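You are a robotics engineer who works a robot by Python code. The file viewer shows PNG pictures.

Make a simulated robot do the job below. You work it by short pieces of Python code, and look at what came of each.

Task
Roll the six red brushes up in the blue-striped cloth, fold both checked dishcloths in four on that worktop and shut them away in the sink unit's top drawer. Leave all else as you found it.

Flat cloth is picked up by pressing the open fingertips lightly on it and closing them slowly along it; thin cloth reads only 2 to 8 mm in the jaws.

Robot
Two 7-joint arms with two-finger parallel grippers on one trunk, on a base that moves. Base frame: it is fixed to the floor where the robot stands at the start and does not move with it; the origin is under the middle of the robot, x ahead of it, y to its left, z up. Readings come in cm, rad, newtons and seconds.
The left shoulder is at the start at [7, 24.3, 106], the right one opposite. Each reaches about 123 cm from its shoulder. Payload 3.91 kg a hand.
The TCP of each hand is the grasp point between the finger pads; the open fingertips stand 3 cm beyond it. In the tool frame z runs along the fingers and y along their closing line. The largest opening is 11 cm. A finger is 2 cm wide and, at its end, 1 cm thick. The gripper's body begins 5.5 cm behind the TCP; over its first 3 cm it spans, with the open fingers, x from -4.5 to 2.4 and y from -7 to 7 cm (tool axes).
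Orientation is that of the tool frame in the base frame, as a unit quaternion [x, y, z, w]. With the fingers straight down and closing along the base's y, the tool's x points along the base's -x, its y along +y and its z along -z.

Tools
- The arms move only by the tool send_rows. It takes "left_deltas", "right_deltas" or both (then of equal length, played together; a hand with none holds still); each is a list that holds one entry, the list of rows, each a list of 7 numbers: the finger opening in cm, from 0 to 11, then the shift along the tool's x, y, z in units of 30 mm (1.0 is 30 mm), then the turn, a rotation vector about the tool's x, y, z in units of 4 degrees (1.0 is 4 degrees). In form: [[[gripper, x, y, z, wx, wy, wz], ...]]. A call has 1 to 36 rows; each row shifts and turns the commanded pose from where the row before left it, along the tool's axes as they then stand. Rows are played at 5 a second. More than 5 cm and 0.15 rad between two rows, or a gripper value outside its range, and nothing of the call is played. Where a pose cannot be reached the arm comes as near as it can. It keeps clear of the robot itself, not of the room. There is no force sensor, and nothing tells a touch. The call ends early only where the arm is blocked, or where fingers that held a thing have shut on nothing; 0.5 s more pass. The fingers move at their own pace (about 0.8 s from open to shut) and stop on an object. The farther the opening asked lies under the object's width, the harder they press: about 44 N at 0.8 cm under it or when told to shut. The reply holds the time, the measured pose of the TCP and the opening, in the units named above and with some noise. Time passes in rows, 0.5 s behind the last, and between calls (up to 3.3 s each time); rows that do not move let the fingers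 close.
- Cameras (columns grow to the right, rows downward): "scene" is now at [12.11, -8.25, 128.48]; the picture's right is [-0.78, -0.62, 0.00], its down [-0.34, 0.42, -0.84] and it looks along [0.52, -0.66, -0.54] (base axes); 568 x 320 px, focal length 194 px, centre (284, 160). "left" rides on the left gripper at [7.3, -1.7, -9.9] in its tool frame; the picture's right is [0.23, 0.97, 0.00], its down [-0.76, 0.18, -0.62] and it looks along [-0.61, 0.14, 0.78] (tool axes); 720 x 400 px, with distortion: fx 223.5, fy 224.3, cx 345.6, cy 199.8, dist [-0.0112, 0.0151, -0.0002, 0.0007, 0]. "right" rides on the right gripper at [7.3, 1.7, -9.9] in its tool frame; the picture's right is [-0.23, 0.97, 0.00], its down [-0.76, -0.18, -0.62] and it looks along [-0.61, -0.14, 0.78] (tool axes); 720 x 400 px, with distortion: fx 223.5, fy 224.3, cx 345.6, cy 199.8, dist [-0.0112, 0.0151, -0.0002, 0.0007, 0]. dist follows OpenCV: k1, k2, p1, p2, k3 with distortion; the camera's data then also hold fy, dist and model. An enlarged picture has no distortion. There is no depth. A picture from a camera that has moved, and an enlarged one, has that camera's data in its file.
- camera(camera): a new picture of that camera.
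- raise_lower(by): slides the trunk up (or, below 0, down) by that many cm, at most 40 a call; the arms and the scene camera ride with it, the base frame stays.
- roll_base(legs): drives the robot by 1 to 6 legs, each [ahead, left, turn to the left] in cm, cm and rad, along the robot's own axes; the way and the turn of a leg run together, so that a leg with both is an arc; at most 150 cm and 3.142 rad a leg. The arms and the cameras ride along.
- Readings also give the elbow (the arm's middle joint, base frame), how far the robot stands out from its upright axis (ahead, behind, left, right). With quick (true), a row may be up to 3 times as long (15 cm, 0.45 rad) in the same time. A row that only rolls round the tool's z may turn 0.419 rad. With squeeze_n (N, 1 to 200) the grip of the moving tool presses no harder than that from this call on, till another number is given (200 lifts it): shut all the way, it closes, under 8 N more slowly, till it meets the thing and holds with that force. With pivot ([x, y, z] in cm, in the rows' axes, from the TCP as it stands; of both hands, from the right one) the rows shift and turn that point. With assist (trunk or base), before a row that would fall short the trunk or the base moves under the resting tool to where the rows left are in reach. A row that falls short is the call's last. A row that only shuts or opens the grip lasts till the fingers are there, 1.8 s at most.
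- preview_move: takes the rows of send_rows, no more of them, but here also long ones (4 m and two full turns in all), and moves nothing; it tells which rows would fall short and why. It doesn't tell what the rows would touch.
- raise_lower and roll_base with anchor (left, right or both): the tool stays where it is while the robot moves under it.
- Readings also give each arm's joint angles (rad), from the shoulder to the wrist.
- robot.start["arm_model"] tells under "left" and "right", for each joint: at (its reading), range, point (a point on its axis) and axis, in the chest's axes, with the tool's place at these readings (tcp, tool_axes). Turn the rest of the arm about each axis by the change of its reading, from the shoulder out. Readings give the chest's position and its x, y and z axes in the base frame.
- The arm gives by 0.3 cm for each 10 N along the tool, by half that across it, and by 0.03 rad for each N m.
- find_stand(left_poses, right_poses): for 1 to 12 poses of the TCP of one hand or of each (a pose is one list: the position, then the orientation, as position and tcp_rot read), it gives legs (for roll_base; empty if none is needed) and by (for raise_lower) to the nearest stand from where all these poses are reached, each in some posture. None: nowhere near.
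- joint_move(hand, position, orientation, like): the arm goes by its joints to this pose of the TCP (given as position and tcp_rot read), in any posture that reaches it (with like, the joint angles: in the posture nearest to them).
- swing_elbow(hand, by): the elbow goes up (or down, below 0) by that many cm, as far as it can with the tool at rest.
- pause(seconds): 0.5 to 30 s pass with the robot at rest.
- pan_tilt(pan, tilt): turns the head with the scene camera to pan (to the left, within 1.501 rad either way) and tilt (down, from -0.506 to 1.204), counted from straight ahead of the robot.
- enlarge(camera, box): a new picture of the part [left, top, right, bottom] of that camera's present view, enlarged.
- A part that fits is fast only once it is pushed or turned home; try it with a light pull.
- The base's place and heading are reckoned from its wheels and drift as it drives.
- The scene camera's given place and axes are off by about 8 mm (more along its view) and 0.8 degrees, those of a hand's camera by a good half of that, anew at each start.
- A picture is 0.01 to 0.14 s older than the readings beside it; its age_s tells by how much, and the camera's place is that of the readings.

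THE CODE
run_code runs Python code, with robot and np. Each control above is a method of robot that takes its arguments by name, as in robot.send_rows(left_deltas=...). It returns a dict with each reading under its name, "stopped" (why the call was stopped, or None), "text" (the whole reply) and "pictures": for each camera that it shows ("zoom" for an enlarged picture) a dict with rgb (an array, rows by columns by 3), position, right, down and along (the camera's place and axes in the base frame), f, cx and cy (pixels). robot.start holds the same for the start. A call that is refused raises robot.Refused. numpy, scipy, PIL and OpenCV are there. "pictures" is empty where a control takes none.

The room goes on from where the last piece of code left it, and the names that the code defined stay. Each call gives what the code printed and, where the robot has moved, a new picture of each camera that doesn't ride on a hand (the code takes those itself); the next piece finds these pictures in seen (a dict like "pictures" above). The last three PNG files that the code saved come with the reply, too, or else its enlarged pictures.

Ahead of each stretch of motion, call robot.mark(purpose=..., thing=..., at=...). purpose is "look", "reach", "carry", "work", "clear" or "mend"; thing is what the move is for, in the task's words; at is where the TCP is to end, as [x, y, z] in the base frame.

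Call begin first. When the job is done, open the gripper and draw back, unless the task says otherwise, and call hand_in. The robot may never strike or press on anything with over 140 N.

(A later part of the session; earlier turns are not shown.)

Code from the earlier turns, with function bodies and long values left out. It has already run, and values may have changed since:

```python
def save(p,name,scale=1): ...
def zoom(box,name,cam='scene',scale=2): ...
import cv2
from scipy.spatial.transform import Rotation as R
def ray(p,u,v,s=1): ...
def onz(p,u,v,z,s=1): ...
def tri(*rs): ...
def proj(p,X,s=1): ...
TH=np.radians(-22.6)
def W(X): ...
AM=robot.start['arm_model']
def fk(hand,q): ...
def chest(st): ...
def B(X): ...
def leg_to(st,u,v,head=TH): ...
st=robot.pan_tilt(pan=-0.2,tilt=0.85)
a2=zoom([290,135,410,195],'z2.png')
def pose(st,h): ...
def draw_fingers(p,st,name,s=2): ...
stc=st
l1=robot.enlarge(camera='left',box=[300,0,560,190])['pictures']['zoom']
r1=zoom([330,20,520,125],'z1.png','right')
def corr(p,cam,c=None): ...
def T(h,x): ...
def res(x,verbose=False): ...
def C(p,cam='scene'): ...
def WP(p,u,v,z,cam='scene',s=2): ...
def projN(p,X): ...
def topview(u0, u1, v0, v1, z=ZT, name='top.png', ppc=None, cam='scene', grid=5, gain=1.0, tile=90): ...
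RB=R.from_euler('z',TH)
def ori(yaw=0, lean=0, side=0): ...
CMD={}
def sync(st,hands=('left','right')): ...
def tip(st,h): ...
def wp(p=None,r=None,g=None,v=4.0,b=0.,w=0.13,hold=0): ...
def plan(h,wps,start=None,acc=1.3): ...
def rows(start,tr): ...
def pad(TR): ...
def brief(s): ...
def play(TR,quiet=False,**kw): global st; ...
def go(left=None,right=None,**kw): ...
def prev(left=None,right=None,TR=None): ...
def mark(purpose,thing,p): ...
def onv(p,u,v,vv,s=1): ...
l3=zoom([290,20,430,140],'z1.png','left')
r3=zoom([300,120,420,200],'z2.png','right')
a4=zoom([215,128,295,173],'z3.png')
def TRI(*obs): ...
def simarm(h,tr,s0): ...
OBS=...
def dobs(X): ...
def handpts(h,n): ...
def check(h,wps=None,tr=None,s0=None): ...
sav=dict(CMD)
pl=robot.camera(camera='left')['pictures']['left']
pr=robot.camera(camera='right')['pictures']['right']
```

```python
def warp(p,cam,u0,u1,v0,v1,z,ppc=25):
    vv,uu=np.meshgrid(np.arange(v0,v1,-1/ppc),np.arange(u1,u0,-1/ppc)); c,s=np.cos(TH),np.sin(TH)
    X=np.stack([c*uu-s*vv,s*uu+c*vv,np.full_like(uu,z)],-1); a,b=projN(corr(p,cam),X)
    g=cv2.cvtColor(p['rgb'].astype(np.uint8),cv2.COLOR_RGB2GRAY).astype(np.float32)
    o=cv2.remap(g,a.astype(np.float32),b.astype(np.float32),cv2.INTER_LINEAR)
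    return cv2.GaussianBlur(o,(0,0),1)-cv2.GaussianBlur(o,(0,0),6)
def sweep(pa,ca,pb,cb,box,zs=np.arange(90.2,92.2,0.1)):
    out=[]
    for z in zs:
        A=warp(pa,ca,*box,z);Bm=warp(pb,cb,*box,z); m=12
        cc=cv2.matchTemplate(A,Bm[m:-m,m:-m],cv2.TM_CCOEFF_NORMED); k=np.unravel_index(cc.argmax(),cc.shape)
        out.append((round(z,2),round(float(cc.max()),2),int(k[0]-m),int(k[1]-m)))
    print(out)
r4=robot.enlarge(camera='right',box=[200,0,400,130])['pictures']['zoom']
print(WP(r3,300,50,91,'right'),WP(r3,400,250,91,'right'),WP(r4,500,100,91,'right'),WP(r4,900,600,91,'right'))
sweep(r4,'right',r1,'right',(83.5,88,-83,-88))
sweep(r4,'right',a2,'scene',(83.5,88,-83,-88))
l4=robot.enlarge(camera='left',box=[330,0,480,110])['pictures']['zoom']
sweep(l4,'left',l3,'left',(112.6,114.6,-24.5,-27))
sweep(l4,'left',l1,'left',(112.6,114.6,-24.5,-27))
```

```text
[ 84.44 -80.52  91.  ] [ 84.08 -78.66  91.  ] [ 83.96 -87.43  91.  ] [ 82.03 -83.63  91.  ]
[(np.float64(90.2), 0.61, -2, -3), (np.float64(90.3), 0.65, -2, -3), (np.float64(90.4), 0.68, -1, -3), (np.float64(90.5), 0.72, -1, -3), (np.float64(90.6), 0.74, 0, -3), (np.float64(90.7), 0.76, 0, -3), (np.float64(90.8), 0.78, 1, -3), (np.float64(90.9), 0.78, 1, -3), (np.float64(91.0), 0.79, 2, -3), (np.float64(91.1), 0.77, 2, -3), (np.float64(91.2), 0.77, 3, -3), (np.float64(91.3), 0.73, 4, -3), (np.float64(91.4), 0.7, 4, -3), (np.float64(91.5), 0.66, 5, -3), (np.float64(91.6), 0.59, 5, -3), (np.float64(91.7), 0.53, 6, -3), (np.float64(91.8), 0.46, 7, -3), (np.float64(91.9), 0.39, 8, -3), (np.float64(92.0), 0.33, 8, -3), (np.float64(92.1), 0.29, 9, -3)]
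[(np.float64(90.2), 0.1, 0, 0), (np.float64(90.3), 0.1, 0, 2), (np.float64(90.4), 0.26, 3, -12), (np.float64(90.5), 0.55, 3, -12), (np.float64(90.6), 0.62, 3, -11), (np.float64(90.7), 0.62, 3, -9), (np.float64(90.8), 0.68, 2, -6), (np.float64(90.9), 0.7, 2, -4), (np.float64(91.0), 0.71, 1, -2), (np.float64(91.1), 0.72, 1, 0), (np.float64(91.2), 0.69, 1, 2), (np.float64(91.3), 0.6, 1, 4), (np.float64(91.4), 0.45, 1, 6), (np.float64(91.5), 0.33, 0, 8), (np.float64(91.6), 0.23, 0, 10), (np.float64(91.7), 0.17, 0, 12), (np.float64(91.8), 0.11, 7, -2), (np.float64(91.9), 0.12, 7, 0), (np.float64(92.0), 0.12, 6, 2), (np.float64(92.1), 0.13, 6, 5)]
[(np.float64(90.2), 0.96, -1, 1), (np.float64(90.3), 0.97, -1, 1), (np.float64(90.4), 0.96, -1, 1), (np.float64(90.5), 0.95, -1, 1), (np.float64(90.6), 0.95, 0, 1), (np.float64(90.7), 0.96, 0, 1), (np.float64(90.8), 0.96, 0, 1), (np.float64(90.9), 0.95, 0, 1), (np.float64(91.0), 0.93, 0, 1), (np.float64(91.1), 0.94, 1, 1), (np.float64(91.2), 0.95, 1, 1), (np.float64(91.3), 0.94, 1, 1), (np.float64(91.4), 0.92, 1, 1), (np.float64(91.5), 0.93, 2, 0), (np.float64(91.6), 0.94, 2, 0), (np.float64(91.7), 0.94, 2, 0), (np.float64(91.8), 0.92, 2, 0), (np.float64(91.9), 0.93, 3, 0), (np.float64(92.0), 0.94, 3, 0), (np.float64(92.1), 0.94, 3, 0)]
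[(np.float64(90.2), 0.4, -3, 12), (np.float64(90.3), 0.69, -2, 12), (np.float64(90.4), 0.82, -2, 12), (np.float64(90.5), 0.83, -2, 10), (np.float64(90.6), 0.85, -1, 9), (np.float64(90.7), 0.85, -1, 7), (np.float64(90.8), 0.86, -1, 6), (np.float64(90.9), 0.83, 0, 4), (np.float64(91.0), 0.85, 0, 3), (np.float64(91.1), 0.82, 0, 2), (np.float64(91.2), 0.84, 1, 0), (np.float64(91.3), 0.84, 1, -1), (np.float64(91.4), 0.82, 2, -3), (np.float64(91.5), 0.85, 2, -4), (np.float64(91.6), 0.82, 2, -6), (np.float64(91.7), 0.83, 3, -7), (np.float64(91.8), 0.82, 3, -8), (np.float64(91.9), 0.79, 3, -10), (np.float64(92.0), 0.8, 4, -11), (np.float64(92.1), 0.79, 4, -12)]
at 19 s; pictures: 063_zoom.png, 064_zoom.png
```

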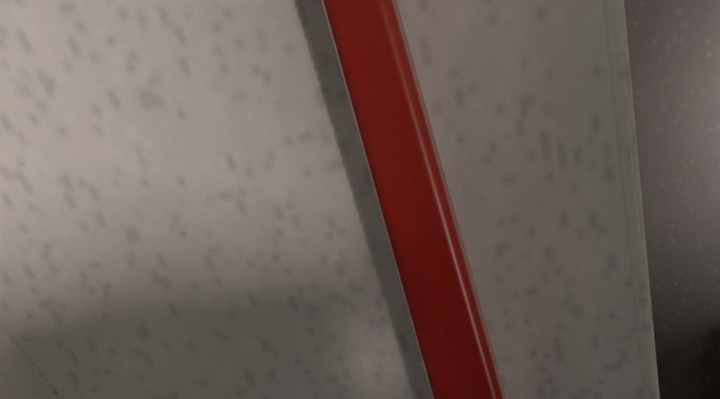

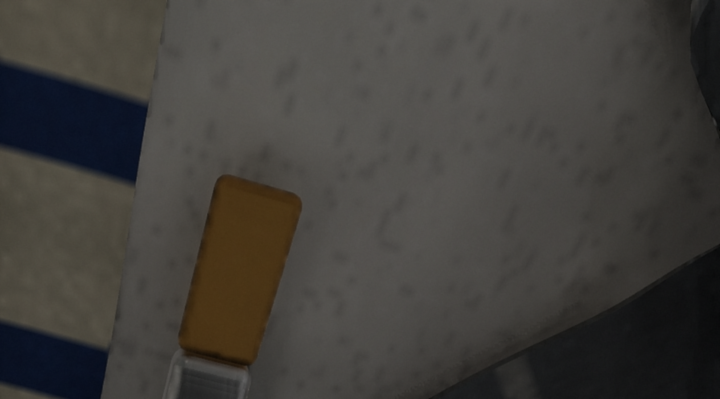

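```python
def snap(h,name=None,box=None,s=2,gain=1.25):
    p=robot.camera(camera=h)['pictures'][h] if box is None else robot.enlarge(camera=h,box=box)['pictures']['zoom']
    q=dict(p); q['rgb']=(255*(p['rgb']/255.)**(1/gain)).astype(np.uint8)
    save(q,name or h[0]+'.png',s); return p
L=[wp([112,-31.6,94],v=2.5,b=2),wp([100.5,-29.9,94.2],ori(-90),b=2),wp([100.5,-29.9,91.5],v=1.2),wp(g=1.9,hold=3)]
Rr=[wp([81.5,-80,98],v=2.5,b=4),wp([79,-74,110],ori(90),b=6),wp([83,-62,110.5])]
check('left',L);check('right',Rr)
mark('carry','red brush',[100.5,-29.9,91.5])
go(left=L,right=Rr)
pl=snap('left',s=1.5);pr=snap('right',s=1.5)
```

```text
left 11 rows; end elbow [ 86.17  17.38 124.23] q [ 1.37  0.59 -1.72  1.92  1.32 -1.39 -0.21] maxerr 0.0001 {}
right 11 rows; end elbow [  63.11 -103.06  112.71] q [ 0.7   1.01 -0.61  2.46  1.43 -2.   -0.36] maxerr 0.0001 {'hand-jug': 5.4, 'hand-jugh': 8.0, 'hand-roll': 1.9, 'arm-roll': 4.0, 'arm-wallR': 3.9}
left tip [100.42 -29.87  91.67] cmd [100.5 -29.9  91.5] g 1.91 elbow [ 85.85  17.54 124.4 ] q [1.377, 0.597, -1.724, 1.932, 1.314, -1.377, -0.201]
right tip [ 82.94 -61.94 110.7 ] cmd [ 83.  -62.  110.5] g 1.32 elbow [  62.61 -105.65  118.6 ] q [0.859, 1.105, -0.794, 2.471, 1.463, -1.871, -0.337]
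t 21.6 stopped None
at 22 s; pictures: scene, l.png, r.png
```

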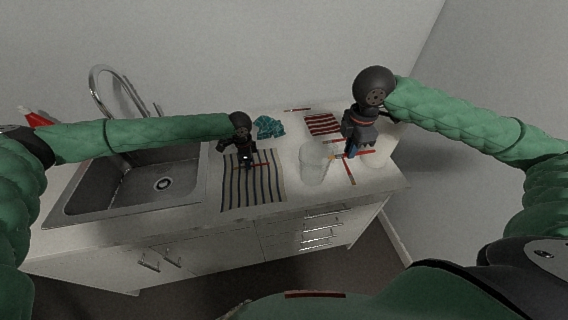

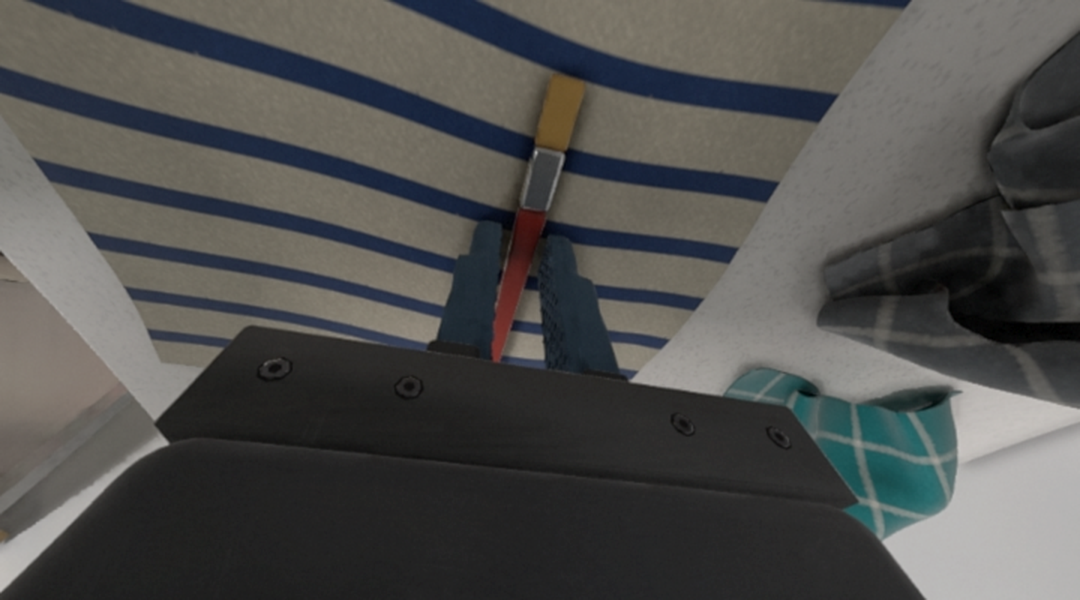

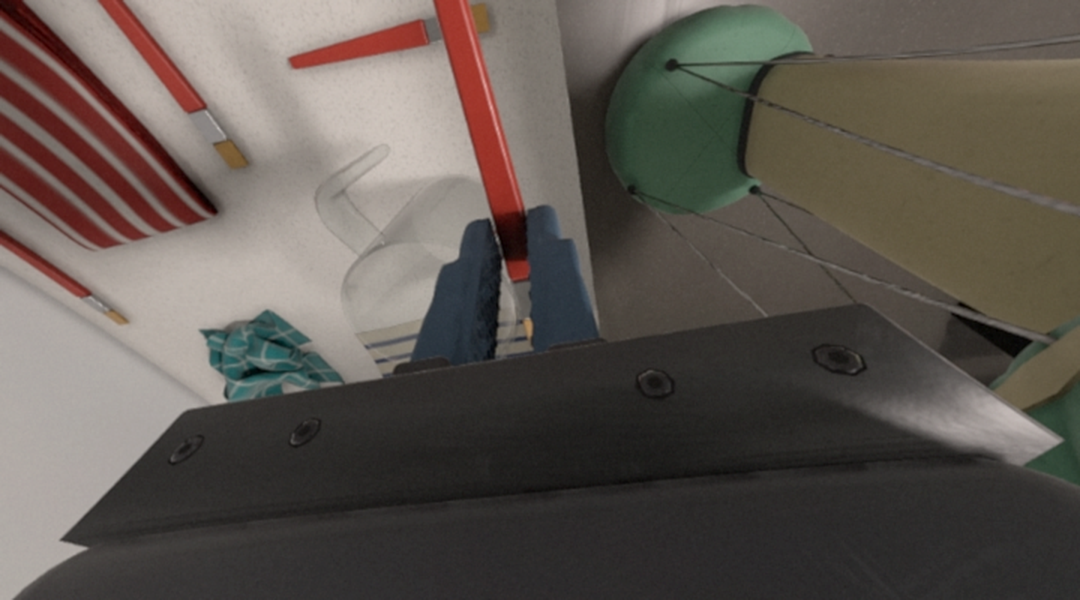

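```python
OBS['jugh']=((93.2,-62.9),1.6,105.)
def fake(h,q,n,s0):
    s=dict(s0); s[h+'_joint angles']=list(q); s[h+'_position']=B(n['p']-n['r'].apply([0,0,3.])); s[h+'_tcp_rot']=(RB*n['r']).as_quat(); return s
def swung(h,s0,by):
    q=np.array(s0[h+'_joint angles'],float); p0,R_0,pts,_=fk(h,q); z0=pts[3][2]
    for i in range(400):
        p,Rm,pts,axs=fk(h,q)
        if (pts[3][2]-z0-by)*np.sign(by)>=0: break
        J=np.r_[np.cross(axs,(p-pts)/100).T,axs.T]; nv=np.linalg.svd(J)[2][-1]
        dz=fk(h,q+1e-3*nv)[2][3][2]-pts[3][2]; e=np.r_[(p0-p)/100,R.from_matrix(R_0@Rm.T).as_rotvec()]
        q=q+0.01*nv*np.sign(dz*by)+np.linalg.pinv(J)@e
    s=dict(s0); s[h+'_joint angles']=list(q); return s
def chain(h,seqs,s0=None):
    s0=s0 or st; cur=CMD[h]
    for w_ in seqs:
        tr=plan(h,w_,start=cur); sim=check(h,tr=tr,s0=s0); cur=tr[-1]; s0=fake(h,sim[-1][0],cur,s0)
    return s0
sync(st)
seq=[[wp([95,-36,110],ori(90),b=7),wp([99.15,-29.95,100],b=3),wp([99.15,-29.95,92.3],v=2)],
[wp([98.5,-31,104],b=5),wp([91,-46,111],ori(60),b=6),wp([83,-69,111],ori(-3,8,-3),b=5),wp([86,-69.5,98],b=2),wp([87,-69.6,91.4])],
[wp([86,-69.5,98],b=3),wp([83,-69,111],b=5),wp([94,-42,111],ori(70,0,-6),b=6),wp([100,-35,100],ori(90,0,-8),b=3),wp([100,-35,92.4])],
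[wp([101,-35,102],b=5),wp([108,-55,106],ori(90),b=6),wp([108.3,-70.5,99],b=3),wp([108.3,-70.5,91.3])],
[wp([108.3,-70.5,98],b=4),wp([108,-45,100],b=6),wp([99,-30,98],b=3),wp([99,-30,93])],
[wp([100,-30,101],b=5),wp([112,-55,106],ori(50),b=8),wp([118,-86,100],ori(-3.7),b=4),wp([118,-86,91.3])],
[wp([118,-86,99],b=5),wp([112,-55,104],ori(50),b=8),wp([100,-33,100],ori(90),b=4),wp([100,-33,93.4])],
[wp([101,-33,101],b=5),wp([120,-52,104],b=8),wp([134.5,-57.5,99],ori(89,6),b=4),wp([136,-57.5,91.3])],
[wp([135,-57.5,99],b=5),wp([112,-45,103],ori(90),b=8),wp([99,-30,100],b=4),wp([99,-30,94])]]
for by in (0,18,30):
    print('swing',by); chain('right',seq,swung('right',st,by) if by else st)
```

```text
swing 0
right 16 rows; end elbow [ 83.26 -76.3  105.47] q [ 0.95  0.4  -1.22  1.88  1.05 -1.8  -0.25] maxerr 0.0011 {'hand-jug': 4.5, 'arm-jug': -3.8, 'arm-jugh': -1.9, 'arm-roll': -4.4}
right 23 rows; end elbow [  51.54 -108.86  117.41] q [ 0.43  1.25 -0.79  2.32  1.04 -1.41  1.01] maxerr 0.0032 {'hand-jug': 3.8, 'hand-jugh': 1.6, 'hand-roll': 2.7, 'arm-jug': -3.0, 'arm-jugh': -1.6, 'arm-roll': -3.8, 'arm-wallR': 6.0}
right 23 rows; end elbow [ 79.74 -82.72 105.2 ] q [ 0.9   0.53 -1.14  1.94  1.1  -1.67 -0.34] maxerr 0.0001 {'hand-jug': 2.9, 'hand-jugh': 1.8, 'hand-roll': 2.9, 'arm-jug': -2.5, 'arm-jugh': -1.1, 'arm-roll': -1.4, 'arm-wallR': 6.0}
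right 16 rows; end elbow [  68.11 -100.79  114.13] q [ 0.88  0.96 -1.04  1.79  1.19 -1.59 -0.84] maxerr 0.0001 {'hand-jug': 3.1, 'hand-roll': 4.2, 'arm-jug': -1.7, 'arm-jugh': -0.5, 'arm-roll': -6.6}
right 16 rows; end elbow [ 83.31 -76.28 105.53] q [ 0.95  0.4  -1.21  1.89  1.05 -1.81 -0.25] maxerr 0.0001 {'hand-jug': 6.0, 'hand-roll': 4.2, 'arm-jug': -3.4, 'arm-jugh': -1.8, 'arm-roll': -5.7}
right 21 rows; end elbow [ 69.14 -98.84 111.66] q [ 0.82  0.89 -0.79  1.42  1.11 -1.65  0.4 ] maxerr 0.0001 {'hand-roll': 5.9, 'arm-jug': -2.8, 'arm-jugh': -1.5, 'arm-roll': -4.0}
right 20 rows; end elbow [ 82.53 -78.68 105.99] q [ 0.95  0.45 -1.19  1.9   1.06 -1.81 -0.28] maxerr 0.0001 {'hand-jug': 6.2, 'hand-roll': 5.9, 'arm-jug': -2.8, 'arm-jugh': -1.3, 'arm-roll': -4.5}
right 17 rows; end elbow [ 87.53 -77.91 114.65] q [ 1.14  0.43 -1.1   1.02  1.05 -1.5  -1.06] maxerr 0.0001 {'hand-jug': 6.7, 'hand-wall': 1.5, 'arm-jug': -2.1, 'arm-jugh': -0.8, 'arm-roll': -6.1, 'arm-wall': 4.4}
right 17 rows; end elbow [ 83.47 -76.13 105.66] q [ 0.96  0.4  -1.19  1.9   1.06 -1.83 -0.24] maxerr 0.0001 {'hand-wall': 1.7, 'arm-jug': -3.0, 'arm-jugh': -1.6, 'arm-roll': -6.1, 'arm-wall': 4.6}
swing 18
right 16 rows; end elbow [ 91.37 -77.19 128.51] q [ 1.48  0.43 -1.84  1.88  1.39 -1.31 -0.07] maxerr 0.0001 {'hand-jug': 4.5, 'arm-roll': 5.2}
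right 23 rows; end elbow [  57.72 -109.81  130.88] q [ 1.45  1.32 -1.93  2.32  1.11 -1.14  1.17] maxerr 0.0001 {'hand-jug': 3.8, 'hand-jugh': 1.6, 'hand-roll': 2.7, 'arm-roll': 5.7, 'arm-wallR': 5.2}
right 23 rows; end elbow [ 87.91 -84.56 128.04] q [ 1.46  0.58 -1.82  1.94  1.39 -1.18 -0.17] maxerr 0.0001 {'hand-jug': 2.9, 'hand-jugh': 1.8, 'hand-roll': 2.9, 'arm-jug': 6.7, 'arm-roll': 4.2, 'arm-wallR': 5.2}
right 16 rows; end elbow [  72.99 -101.92  131.  ] q [ 1.51  1.   -1.87  1.79  1.45 -1.23 -0.75] maxerr 0.0001 {'hand-jug': 3.1, 'hand-roll': 4.2, 'arm-jug': 7.8, 'arm-roll': -1.4}
right 16 rows; end elbow [ 91.38 -77.31 129.1 ] q [ 1.49  0.43 -1.84  1.89  1.4  -1.31 -0.07] maxerr 0.0001 {'hand-jug': 6.0, 'hand-roll': 4.2, 'arm-roll': -0.4}
right 21 rows; end elbow [  72.94 -101.9   130.24] q [ 1.48  1.   -1.82  1.42  1.57 -1.24  0.49] maxerr 0.0001 {'hand-roll': 5.9, 'arm-roll': 1.7}
right 20 rows; end elbow [ 90.37 -79.94 129.62] q [ 1.5   0.48 -1.84  1.9   1.41 -1.31 -0.11] maxerr 0.0001 {'hand-jug': 6.2, 'hand-roll': 5.9, 'arm-roll': 2.5}
right 17 rows; end elbow [ 90.3  -79.45 127.17] q [ 1.45  0.47 -1.77  1.02  1.55 -1.21 -0.98] maxerr 0.0001 {'hand-jug': 6.7, 'hand-wall': 1.5, 'arm-roll': 3.3, 'arm-wall': 4.4}
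right 17 rows; end elbow [ 91.41 -77.41 129.8 ] q [ 1.51  0.43 -1.83  1.9   1.42 -1.32 -0.07] maxerr 0.0001 {'hand-wall': 1.7, 'arm-roll': 4.0, 'arm-wall': 4.6}
swing 30
right 16 rows; end elbow [ 92.88 -70.42 143.24] q [ 1.79  0.28 -2.21  1.88  1.61 -0.96 -0.05] maxerr 0.0001 {'hand-jug': 4.5}
right 23 rows; end elbow [  63.07 -107.39  140.63] q [ 1.99  1.18 -2.57  2.32  1.12 -0.92  1.29] maxerr 0.0003 {'hand-jug': 3.8, 'hand-jugh': 1.6, 'hand-roll': 2.7, 'arm-roll': 5.5, 'arm-wallR': 6.2}
right 23 rows; end elbow [ 90.48 -78.49 142.35] q [ 1.78  0.44 -2.22  1.94  1.58 -0.85 -0.14] maxerr 0.0001 {'hand-jug': 2.9, 'hand-jugh': 1.8, 'hand-roll': 2.9, 'arm-roll': 6.0, 'arm-wallR': 6.1}
right 16 rows; end elbow [ 76.8  -98.26 141.48] q [ 1.85  0.88 -2.35  1.79  1.63 -0.98 -0.74] maxerr 0.0001 {'hand-jug': 3.1, 'hand-roll': 4.2, 'arm-roll': 1.3}
right 16 rows; end elbow [ 92.74 -70.63 143.73] q [ 1.8   0.29 -2.2   1.89  1.62 -0.97 -0.05] maxerr 0.0001 {'hand-jug': 6.0, 'hand-roll': 4.2, 'arm-roll': 2.0}
right 21 rows; end elbow [ 76.98 -98.24 140.65] q [ 1.83  0.88 -2.4   1.42  1.87 -0.98  0.45] maxerr 0.0001 {'hand-roll': 5.9, 'arm-roll': 4.6}
right 20 rows; end elbow [ 91.94 -73.34 144.15] q [ 1.81  0.34 -2.21  1.9   1.62 -0.97 -0.09] maxerr 0.0001 {'hand-jug': 6.2, 'hand-roll': 5.9, 'arm-roll': 5.3}
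right 17 rows; end elbow [ 91.75 -76.96 133.95] q [ 1.61  0.41 -2.13  1.02  1.85 -1.04 -1.  ] maxerr 0.0001 {'hand-jug': 6.7, 'hand-wall': 1.5, 'arm-wall': 4.4}
right 17 rows; end elbow [ 92.54 -70.67 144.67] q [ 1.82  0.29 -2.2   1.9   1.63 -0.97 -0.05] maxerr 0.0001 {'hand-wall': 1.7, 'arm-wall': 4.6}
at 22 s; pictures: none, as the robot has not moved
```

```python
mark('carry','red brush',[99.1,-29.95,92.3])
st=robot.swing_elbow(hand='right',by=27); brief(st); sync(st)
L=[wp([100.5,-29.9,97],v=2.5,b=3),wp([101,-10,103],g=3)]
Rr=[wp(hold=2),wp([94,-37,110],ori(90),b=7),wp([99.1,-29.95,100],b=3),wp([99.1,-29.95,94],v=2)]
check('left',L);sim=check('right',Rr)
```

```text
left tip [100.42 -29.84  91.65] cmd [100.42 -29.87  91.67] g 1.91 elbow [ 85.76  17.5  124.3 ] q [1.372, 0.599, -1.723, 1.93, 1.311, -1.379, -0.202]
right tip [ 82.92 -61.93 110.75] cmd [ 82.94 -61.94 110.7 ] g 1.32 elbow [  62.99 -106.58  145.3 ] q [2.126, 1.148, -2.208, 2.471, 1.6, -1.319, -0.316]
t 25.7 stopped None
left 9 rows; end elbow [ 74.07  32.6  131.27] q [ 1.5   0.96 -1.66  2.05  1.47 -1.46 -0.48] maxerr 0.0001 {}
right 17 rows; end elbow [ 92.61 -72.8  141.13] q [ 1.74  0.33 -2.11  1.89  1.58 -1.06 -0.05] maxerr 0.0001 {'hand-jug': 4.5}
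at 26 s; pictures: scene
```

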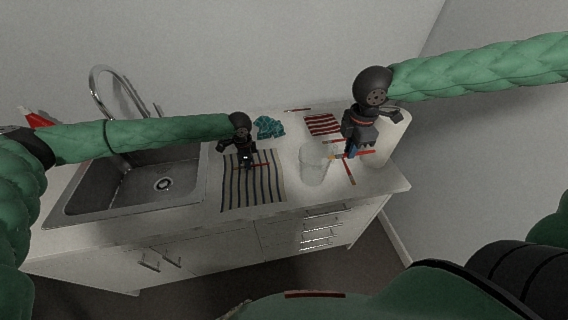

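```python
go(left=L,right=Rr)
pr=snap('right',s=1.5)
_=topview(92,112,-16,-46,z=91.9,ppc=30,gain=1.3,grid=2)
```

```text
left tip [101.11 -10.02 102.99] cmd [101. -10. 103.] g 3.01 elbow [ 73.86  32.26 131.6 ] q [1.508, 0.96, -1.662, 2.056, 1.463, -1.454, -0.468]
right tip [ 99.07 -29.94  93.75] cmd [ 99.1  -29.95  94.  ] g 1.32 elbow [ 92.02 -74.56 139.  ] q [1.702, 0.363, -2.07, 1.904, 1.532, -1.101, -0.044]
t 30.2 stopped None
top.png px/cm 30 u=112-y/ppc v=-16-x/ppc
at 30 s; pictures: scene, r.png, top.png
```

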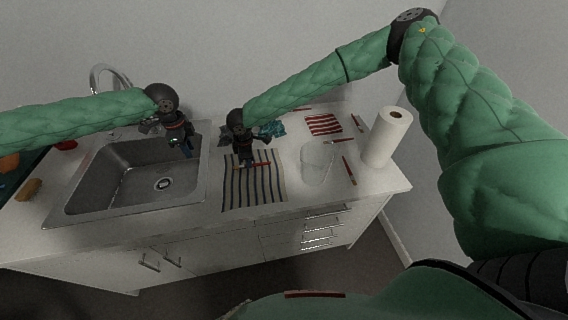

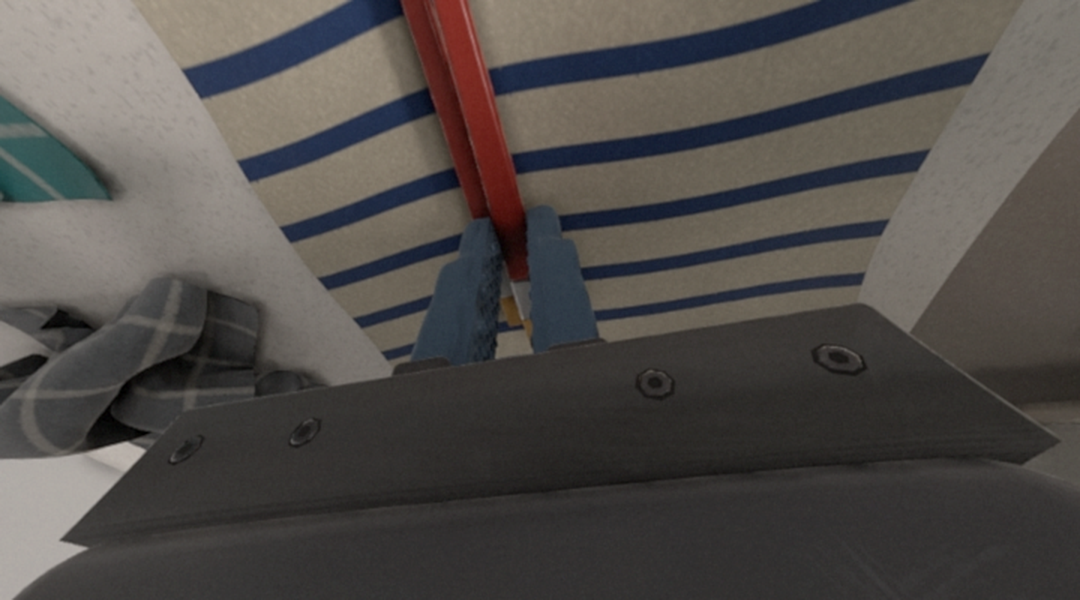

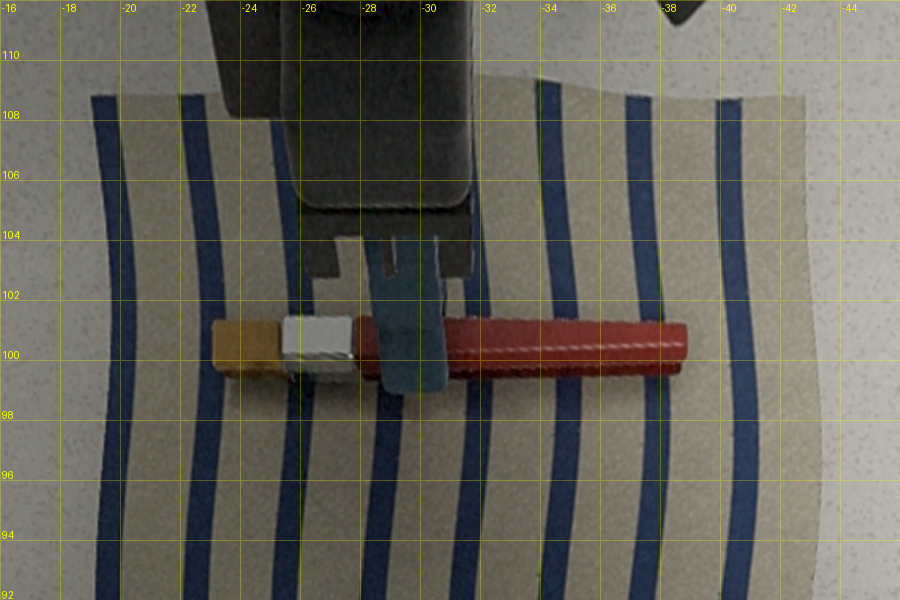

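```python
sync(st)
R1=[wp([99.1,-29.95,92.2],v=1),wp(g=2.0,hold=3)]
R2=[wp([99,-30.5,97],v=2.5,b=3),wp([97,-35,109],g=2.6,b=5),wp([90,-50,111],ori(55),b=6),wp([83,-69,110.5],ori(-3,8,-3),b=5),wp([85.5,-69.4,97],v=3)]
chain('right',[R1,R2])
go(right=R1,quiet=True); brief(st)
mark('reach','red brush',[87,-69.6,91.4])
go(right=R2)
pr=snap('right',s=1.5)
_=topview(92,112,-16,-46,z=91.9,ppc=30,gain=1.3,grid=2)
```

```text
right 5 rows; end elbow [ 92.77 -73.53 138.11] q [ 1.68  0.36 -2.08  1.89  1.52 -1.09 -0.05] maxerr 0.0001 {}
right 24 rows; end elbow [  56.82 -109.61  137.29] q [ 1.91  1.33 -2.32  2.39  1.2  -1.11  1.18] maxerr 0.0001 {'hand-jug': 3.7, 'hand-jugh': 3.2, 'hand-roll': 3.8, 'arm-wallR': 5.8}
left tip [101.09 -10.02 103.  ] cmd [101.11 -10.02 102.99] g 3.01 elbow [ 73.86  32.26 131.6 ] q [1.508, 0.96, -1.662, 2.056, 1.461, -1.454, -0.468]
right tip [ 99.12 -30.    92.2 ] cmd [ 99.1  -29.95  92.2 ] g 2.0 elbow [ 92.27 -74.13 138.  ] q [1.682, 0.356, -2.079, 1.888, 1.52, -1.1, -0.045]
t 31.5 stopped None
left tip [101.1  -10.22 103.03] cmd [101.11 -10.02 102.99] g 3.01 elbow [ 74.    32.21 131.5 ] q [1.504, 0.96, -1.663, 2.049, 1.463, -1.45, -0.475]
right tip [ 85.45 -69.43  97.29] cmd [ 85.5 -69.4  97. ] g 2.62 elbow [  56.08 -110.53  135.1 ] q [1.765, 1.344, -2.154, 2.393, 1.189, -1.169, 1.178]
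t 37.5 stopped None
top.png px/cm 30 u=112-y/ppc v=-16-x/ppc
at 38 s; pictures: scene, r.png, top.png
```

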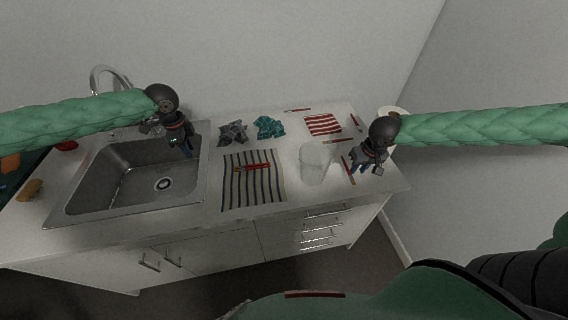

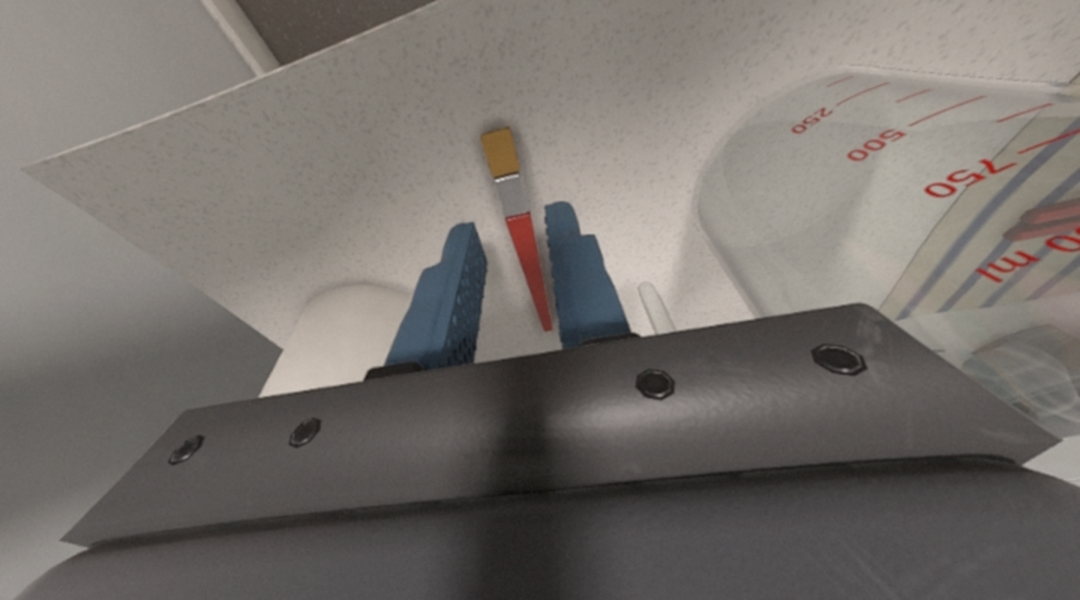

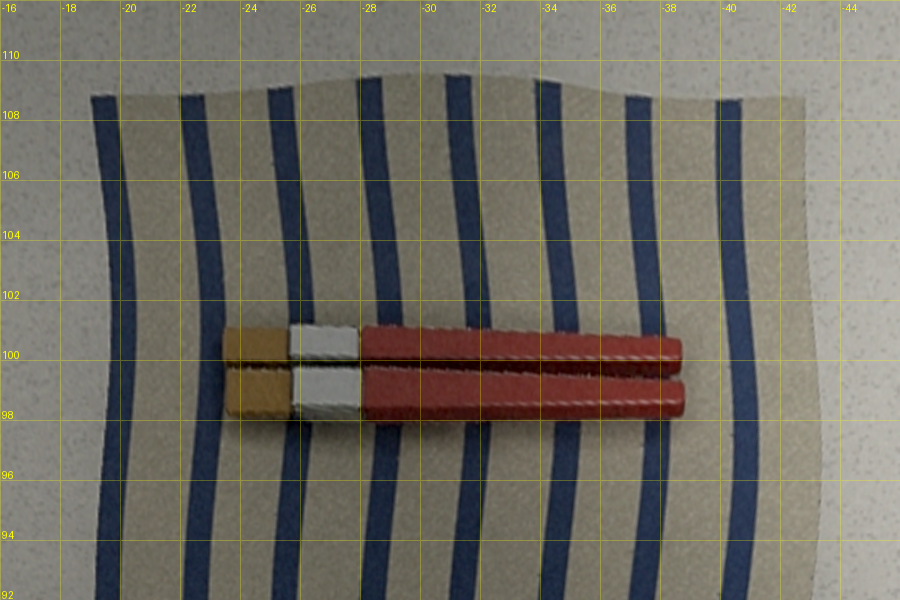

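```python
print(WP(pr,496,131,91.7,'right',1.5),WP(pr,517,216,91.85,'right',1.5),WP(pr,548,329,91.7,'right',1.5))
sync(st)
R1=[wp([87,-69.55,91.4],v=1.8),wp(g=0)]
check('right',R1)
go(right=R1)
R2=[wp([85.8,-69.4,98],v=2.5,b=3),wp([83,-69,110.5],b=5),wp([91,-48,111.5],ori(55,3,-5),b=6),wp([99.5,-35,108],ori(90,-3,-8),b=4),wp([100.5,-35,94],v=3)]
check('right',R2)
```

```text
[ 83.36 -69.31  91.7 ] [ 87.94 -69.62  91.85] [ 98.51 -70.14  91.7 ]
right 6 rows; end elbow [  59.49 -109.11  134.29] q [ 1.68  1.28 -2.19  2.31  1.11 -1.07  1.2 ] maxerr 0.0001 {'hand-jug': 3.7, 'hand-jugh': 1.5, 'hand-roll': 2.8, 'arm-roll': 5.7, 'arm-wallR': 6.5}
left tip [101.1  -10.22 103.03] cmd [101.1  -10.22 103.03] g 3.01 elbow [ 74.    32.21 131.5 ] q [1.504, 0.96, -1.662, 2.049, 1.463, -1.452, -0.475]
right tip [ 86.99 -69.55  91.42] cmd [ 87.   -69.55  91.4 ] g 1.54 elbow [  58.65 -109.68  133.1 ] q [1.62, 1.293, -2.122, 2.313, 1.108, -1.091, 1.192]
t 39.9 stopped None
right 25 rows; end elbow [ 88.8  -83.29 133.09] q [ 1.57  0.55 -1.92  1.91  1.54 -1.11 -0.22] maxerr 0.0001 {'hand-jug': 3.6, 'hand-jugh': 1.7, 'hand-roll': 3.0, 'arm-roll': 6.0, 'arm-wallR': 5.5}
at 40 s; pictures: scene
```

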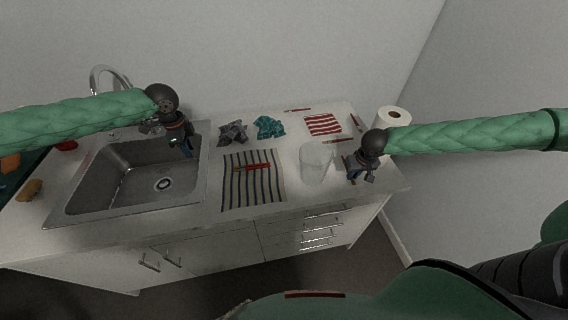

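```python
def Rz(a): return R.from_euler('z',a,degrees=True)
rg=CMD['right']['r']
R2=[wp([85.8,-69.4,98],v=2.5,b=3),wp([83,-69,110.5],b=5),wp([91,-48,111.5],Rz(58)*rg,b=6),wp([99.5,-35,108],Rz(93.1)*rg,b=4),wp([100.45,-35,94],v=3)]
mark('carry','red brush',[100.45,-35,92.5])
go(right=R2)
pr=snap('right',s=1.5)
_=topview(92,112,-16,-46,z=94.4,ppc=30,gain=1.3,grid=2)
```

```text
left tip [101.1  -10.01 102.99] cmd [101.1  -10.22 103.03] g 3.01 elbow [ 73.83  32.36 131.3 ] q [1.492, 0.962, -1.646, 2.056, 1.456, -1.459, -0.471]
right tip [100.48 -34.95  94.13] cmd [100.45 -35.    94.  ] g 1.52 elbow [ 88.56 -83.69 133.8 ] q [1.59, 0.55, -1.941, 1.922, 1.532, -1.1, -0.202]
t 46.0 stopped None
top.png px/cm 30 u=112-y/ppc v=-16-x/ppc
at 46 s; pictures: scene, r.png, top.png
```

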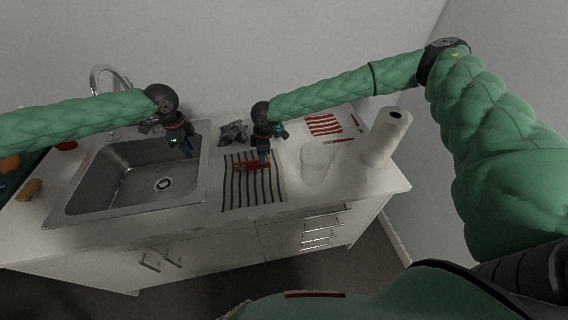

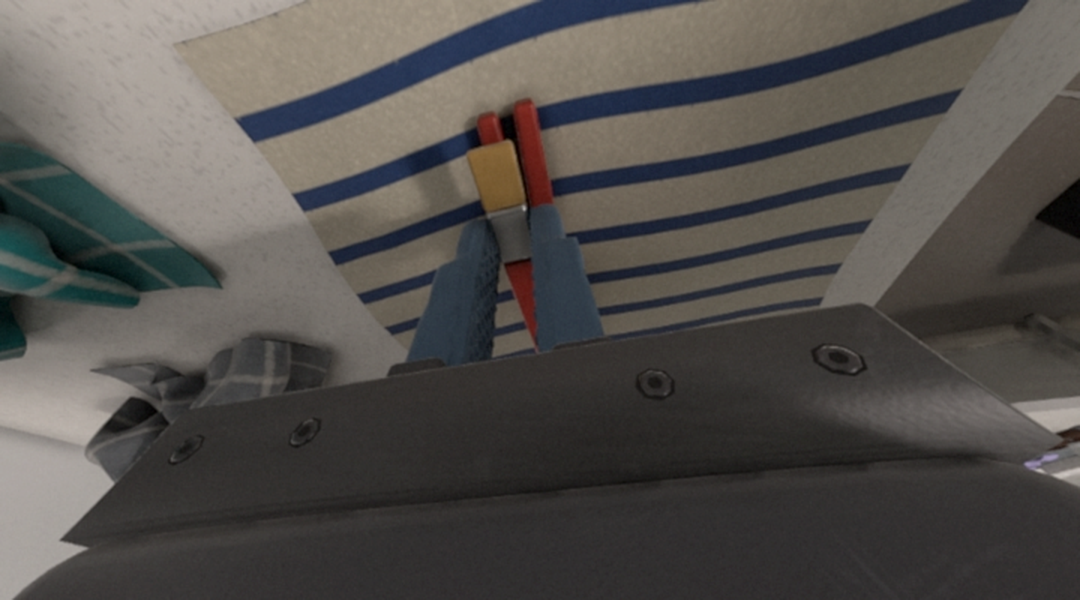

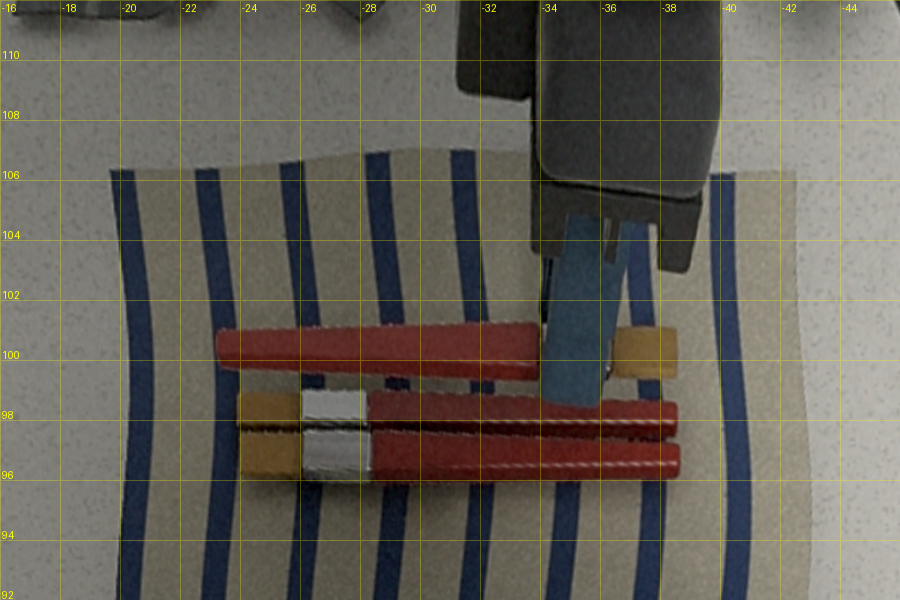

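```python
sync(st)
R1=[wp([100.4,-35,92.5],v=1),wp(g=2.3,hold=3)]
R2=[wp([100.5,-35.7,98],v=2.5,b=3),wp([106,-42,106],ori(85),g=2.8,b=6),wp([114,-62,107],ori(40),b=8),wp([118.4,-86.04,104],ori(-3.7),b=5),wp([118.4,-86.04,96.5],v=3)]
L2=[wp(hold=11),wp([108,-42,104],ori(-90),b=10),wp([108.5,-71.1,103],b=5),wp([108.3,-71.1,96.5],v=3)]
chain('right',[R1,R2]);check('left',L2)
TR,n=pad({'left':plan('left',L2),'right':plan('right',R2,start=plan('right',R1)[-1])})
print([round(float(np.linalg.norm(a['p']-b['p'])),0) for a,b in zip(TR['left'],TR['right'])])
```

```text
right 5 rows; end elbow [ 89.11 -82.9  132.91] q [ 1.57  0.55 -1.95  1.91  1.52 -1.08 -0.21] maxerr 0.0001 {'hand-jug': 3.7, 'arm-jug': 8.0}
right 22 rows; end elbow [  73.5  -101.29  136.33] q [ 1.68  0.99 -2.03  1.44  1.69 -1.21  0.48] maxerr 0.0001 {'hand-jug': 3.6, 'hand-roll': 7.3, 'arm-roll': 6.4}
left 30 rows; end elbow [ 92.33 -23.57 125.25] q [ 1.41 -0.2  -1.66  1.12  1.45 -1.45 -0.24] maxerr 0.0001 {'hand-roll': 5.0}
[27.0, 26.0, 27.0, 28.0, 30.0, 33.0, 36.0, 39.0, 43.0, 46.0, 49.0, 51.0, 52.0, 52.0, 51.0, 51.0, 51.0, 51.0, 49.0, 46.0, 42.0, 38.0, 35.0, 31.0, 27.0, 24.0, 20.0, 18.0, 18.0, 18.0]
at 46 s; pictures: none, as the robot has not moved
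```

```python
go(right=R1,quiet=True); print(tip(st,'right'))
mark('reach','red brushes',[118.4,-86.04,91.3])
go(left=L2,right=R2)
pr=snap('right',s=1.5);pl=snap('left',s=1.5)
```

```text
[100.41 -35.    92.42]
left tip [108.07 -71.04  96.22] cmd [108.3 -71.1  96.5] g 3.01 elbow [ 92.23 -23.02 125.8 ] q [1.421, -0.178, -1.669, 1.161, 1.452, -1.445, -0.225]
right tip [118.51 -86.03  96.66] cmd [118.4  -86.04  96.5 ] g 2.82 elbow [  72.96 -101.89  136.6 ] q [1.7, 0.993, -2.039, 1.461, 1.674, -1.213, 0.501]
t 54.5 stopped None
at 54 s; pictures: scene, r.png, l.png
```

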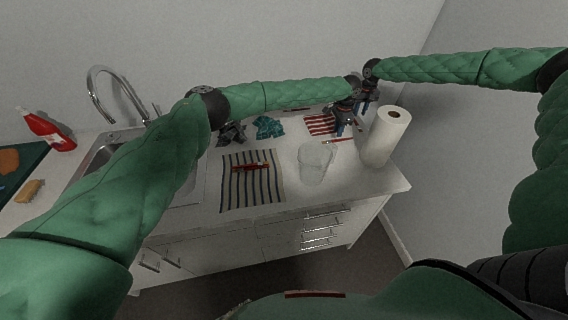

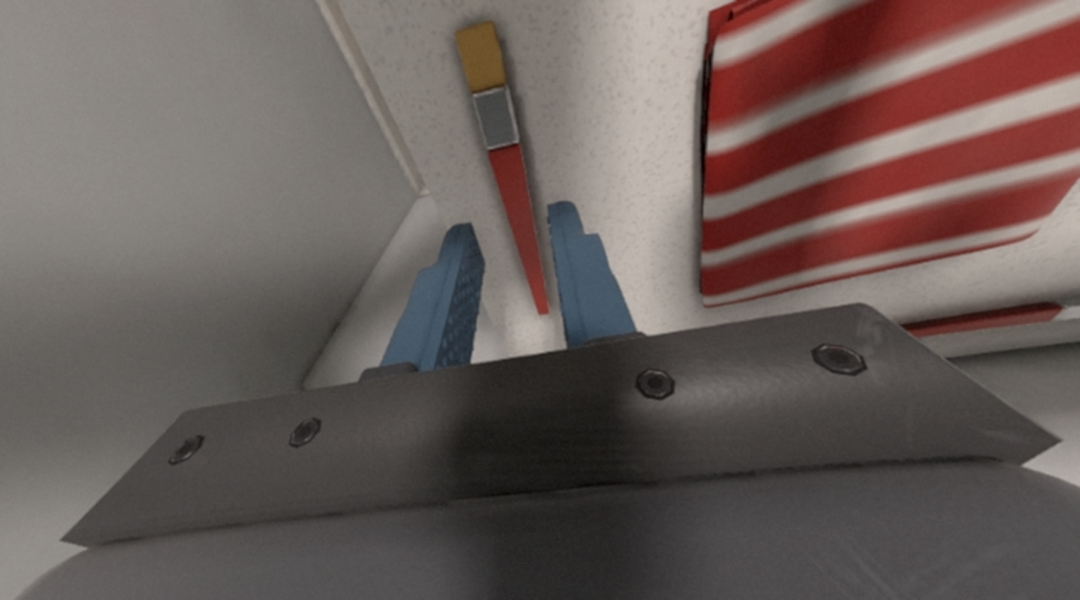

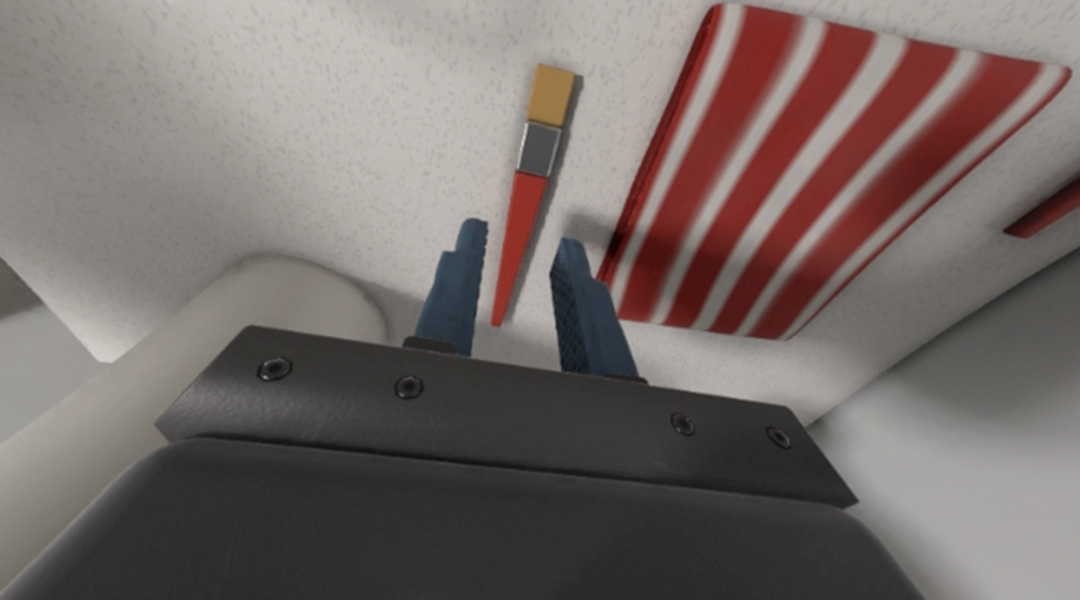

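```python
a,b_,c_=WP(pr,474,27,91.7,'right',1.5),WP(pr,503,147,91.85,'right',1.5),WP(pr,543,313,91.7,'right',1.5);print(a,b_,c_)
d,e,f=WP(pl,556,68,91.7,'left',1.5),WP(pl,531,174,91.85,'left',1.5),WP(pl,496,324,91.7,'left',1.5);print(d,e,f)
sync(st)
gr=(a+c_)/2+(a-c_)/15.3*1.1; gl=(d+f)/2+(d-f)/15.3*1.1; gr[2]=gl[2]=91.35
yr=np.degrees(np.arctan2(*(c_-a)[1::-1])); yl=np.degrees(np.arctan2(*(f-d)[1::-1])); print(gr,gl,yr,yl)
go(left=[wp(gl,ori(yl),v=1.8),wp(g=0)],right=[wp(gr,ori(yr),v=1.8),wp(g=0)])
L=[wp(gl+[0,1,6],v=2.5,b=4),wp([107.5,-42,99],b=8),wp([99.05,-29.9,98.5],ori(-90),b=3),wp([99.0,-29.9,94.6],v=2)]
Rr=[wp(hold=4),wp(gr+[0,0,8],v=2.5,b=4),wp([115,-70,102],ori(25))]
check('left',L);check('right',Rr)
mark('carry','red brush',[99.0,-29.9,93.2])
go(left=L,right=Rr)
pl=snap('left',s=1.5)
_=topview(92,112,-16,-46,z=93,ppc=30,gain=1.3,grid=2)
```

```text
[111.87 -85.75  91.7 ] [116.34 -86.01  91.85] [126.98 -86.69  91.7 ]
[108.08 -64.76  91.7 ] [108.13 -69.25  91.85] [108.33 -79.78  91.7 ]
[118.34 -86.15  91.35] [108.18 -71.19  91.35] -3.5832102412311087 -89.03086494218094
left tip [108.14 -71.19  91.4 ] cmd [108.18 -71.19  91.35] g 1.65 elbow [ 91.55 -23.74 123.2 ] q [1.372, -0.192, -1.7, 1.115, 1.428, -1.398, -0.229]
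right tip [118.31 -86.09  91.34] cmd [118.34 -86.15  91.35] g 1.54 elbow [  73.9  -101.28  134.4 ] q [1.63, 0.974, -2.044, 1.426, 1.669, -1.148, 0.497]
t 56.8 stopped None
left 17 rows; end elbow [ 86.41  18.02 126.84] q [ 1.43  0.61 -1.73  1.99  1.36 -1.4  -0.18] maxerr 0.0001 {'hand-jug': 5.4, 'hand-jugh': 7.8, 'hand-roll': 5.0, 'arm-jug': 7.7, 'arm-roll': 7.3}
right 13 rows; end elbow [ 76.77 -99.47 139.04] q [ 1.76  0.91 -2.    1.69  1.65 -1.28  0.31] maxerr 0.0001 {'hand-roll': 6.1, 'arm-roll': 3.4}
left tip [ 99.05 -29.94  94.63] cmd [ 99.  -29.9  94.6] g 1.65 elbow [ 86.01  17.93 126.8 ] q [1.426, 0.606, -1.735, 1.984, 1.351, -1.395, -0.169]
right tip [115.01 -69.93 101.96] cmd [115. -70. 102.] g 1.54 elbow [ 75.82 -99.4  139.  ] q [1.751, 0.92, -1.997, 1.689, 1.644, -1.269, 0.309]
t 61.4 stopped None
top.png px/cm 30 u=112-y/ppc v=-16-x/ppc
at 61 s; pictures: scene, l.png, top.png
```

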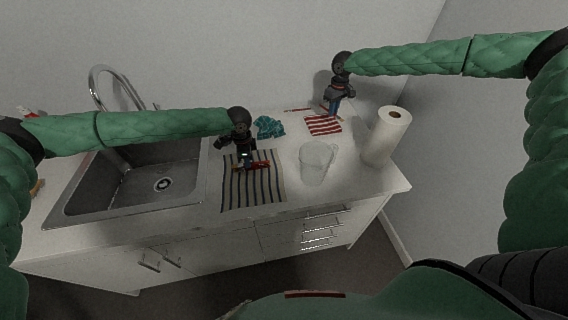

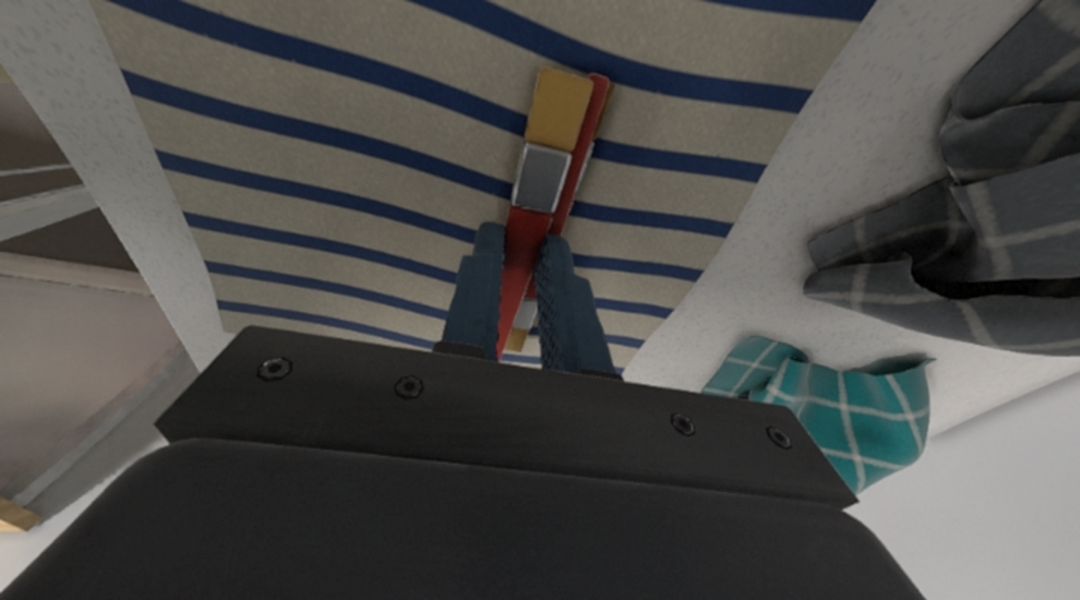

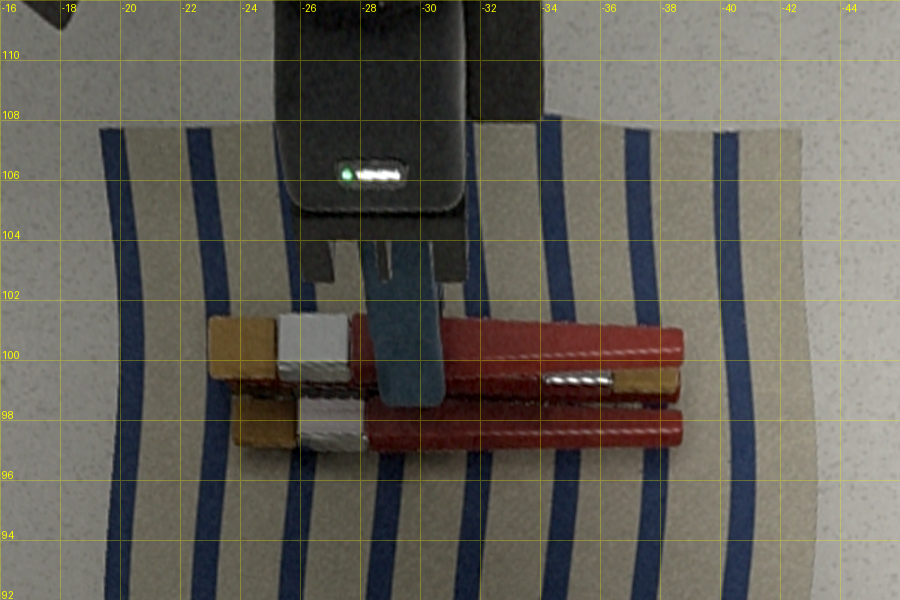

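```python
sync(st)
go(left=[wp([98.93,-29.95,93.15],v=1),wp(g=2.4,hold=3)],quiet=True); print(tip(st,'left'))
L=[wp([99,-29.9,98],v=2.5,b=3),wp([106,-10,103],g=5)]
Rr=[wp(hold=1),wp([108,-45,101],ori(75),b=8),wp([100.5,-32.1,100],ori(90),b=3),wp([100.4,-32.1,95],v=2)]
check('left',L);check('right',Rr)
mark('carry','red brush',[100.4,-32.1,93.3])
go(left=L,right=Rr)
pr=snap('right',s=1.5)
a5=zoom([222,148,286,184],'z1.png')
```

```text
[ 98.97 -29.98  93.19]
left 9 rows; end elbow [ 76.69  30.66 131.94] q [ 1.53  0.91 -1.68  1.93  1.49 -1.45 -0.54] maxerr 0.0001 {}
right 16 rows; end elbow [ 91.68 -77.65 136.15] q [ 1.64  0.43 -1.97  1.9   1.51 -1.2  -0.1 ] maxerr 0.0001 {'hand-jug': 7.6}
left tip [106.06 -10.06 103.05] cmd [106. -10. 103.] g 5.04 elbow [ 76.3   30.35 132.3 ] q [1.541, 0.904, -1.686, 1.937, 1.494, -1.447, -0.538]
right tip [100.37 -32.28  94.78] cmd [100.4 -32.1  95. ] g 1.54 elbow [ 91.01 -78.12 136.  ] q [1.644, 0.438, -1.976, 1.908, 1.494, -1.199, -0.093]
t 67.0 stopped None
at 67 s; pictures: scene, r.png, z1.png
```

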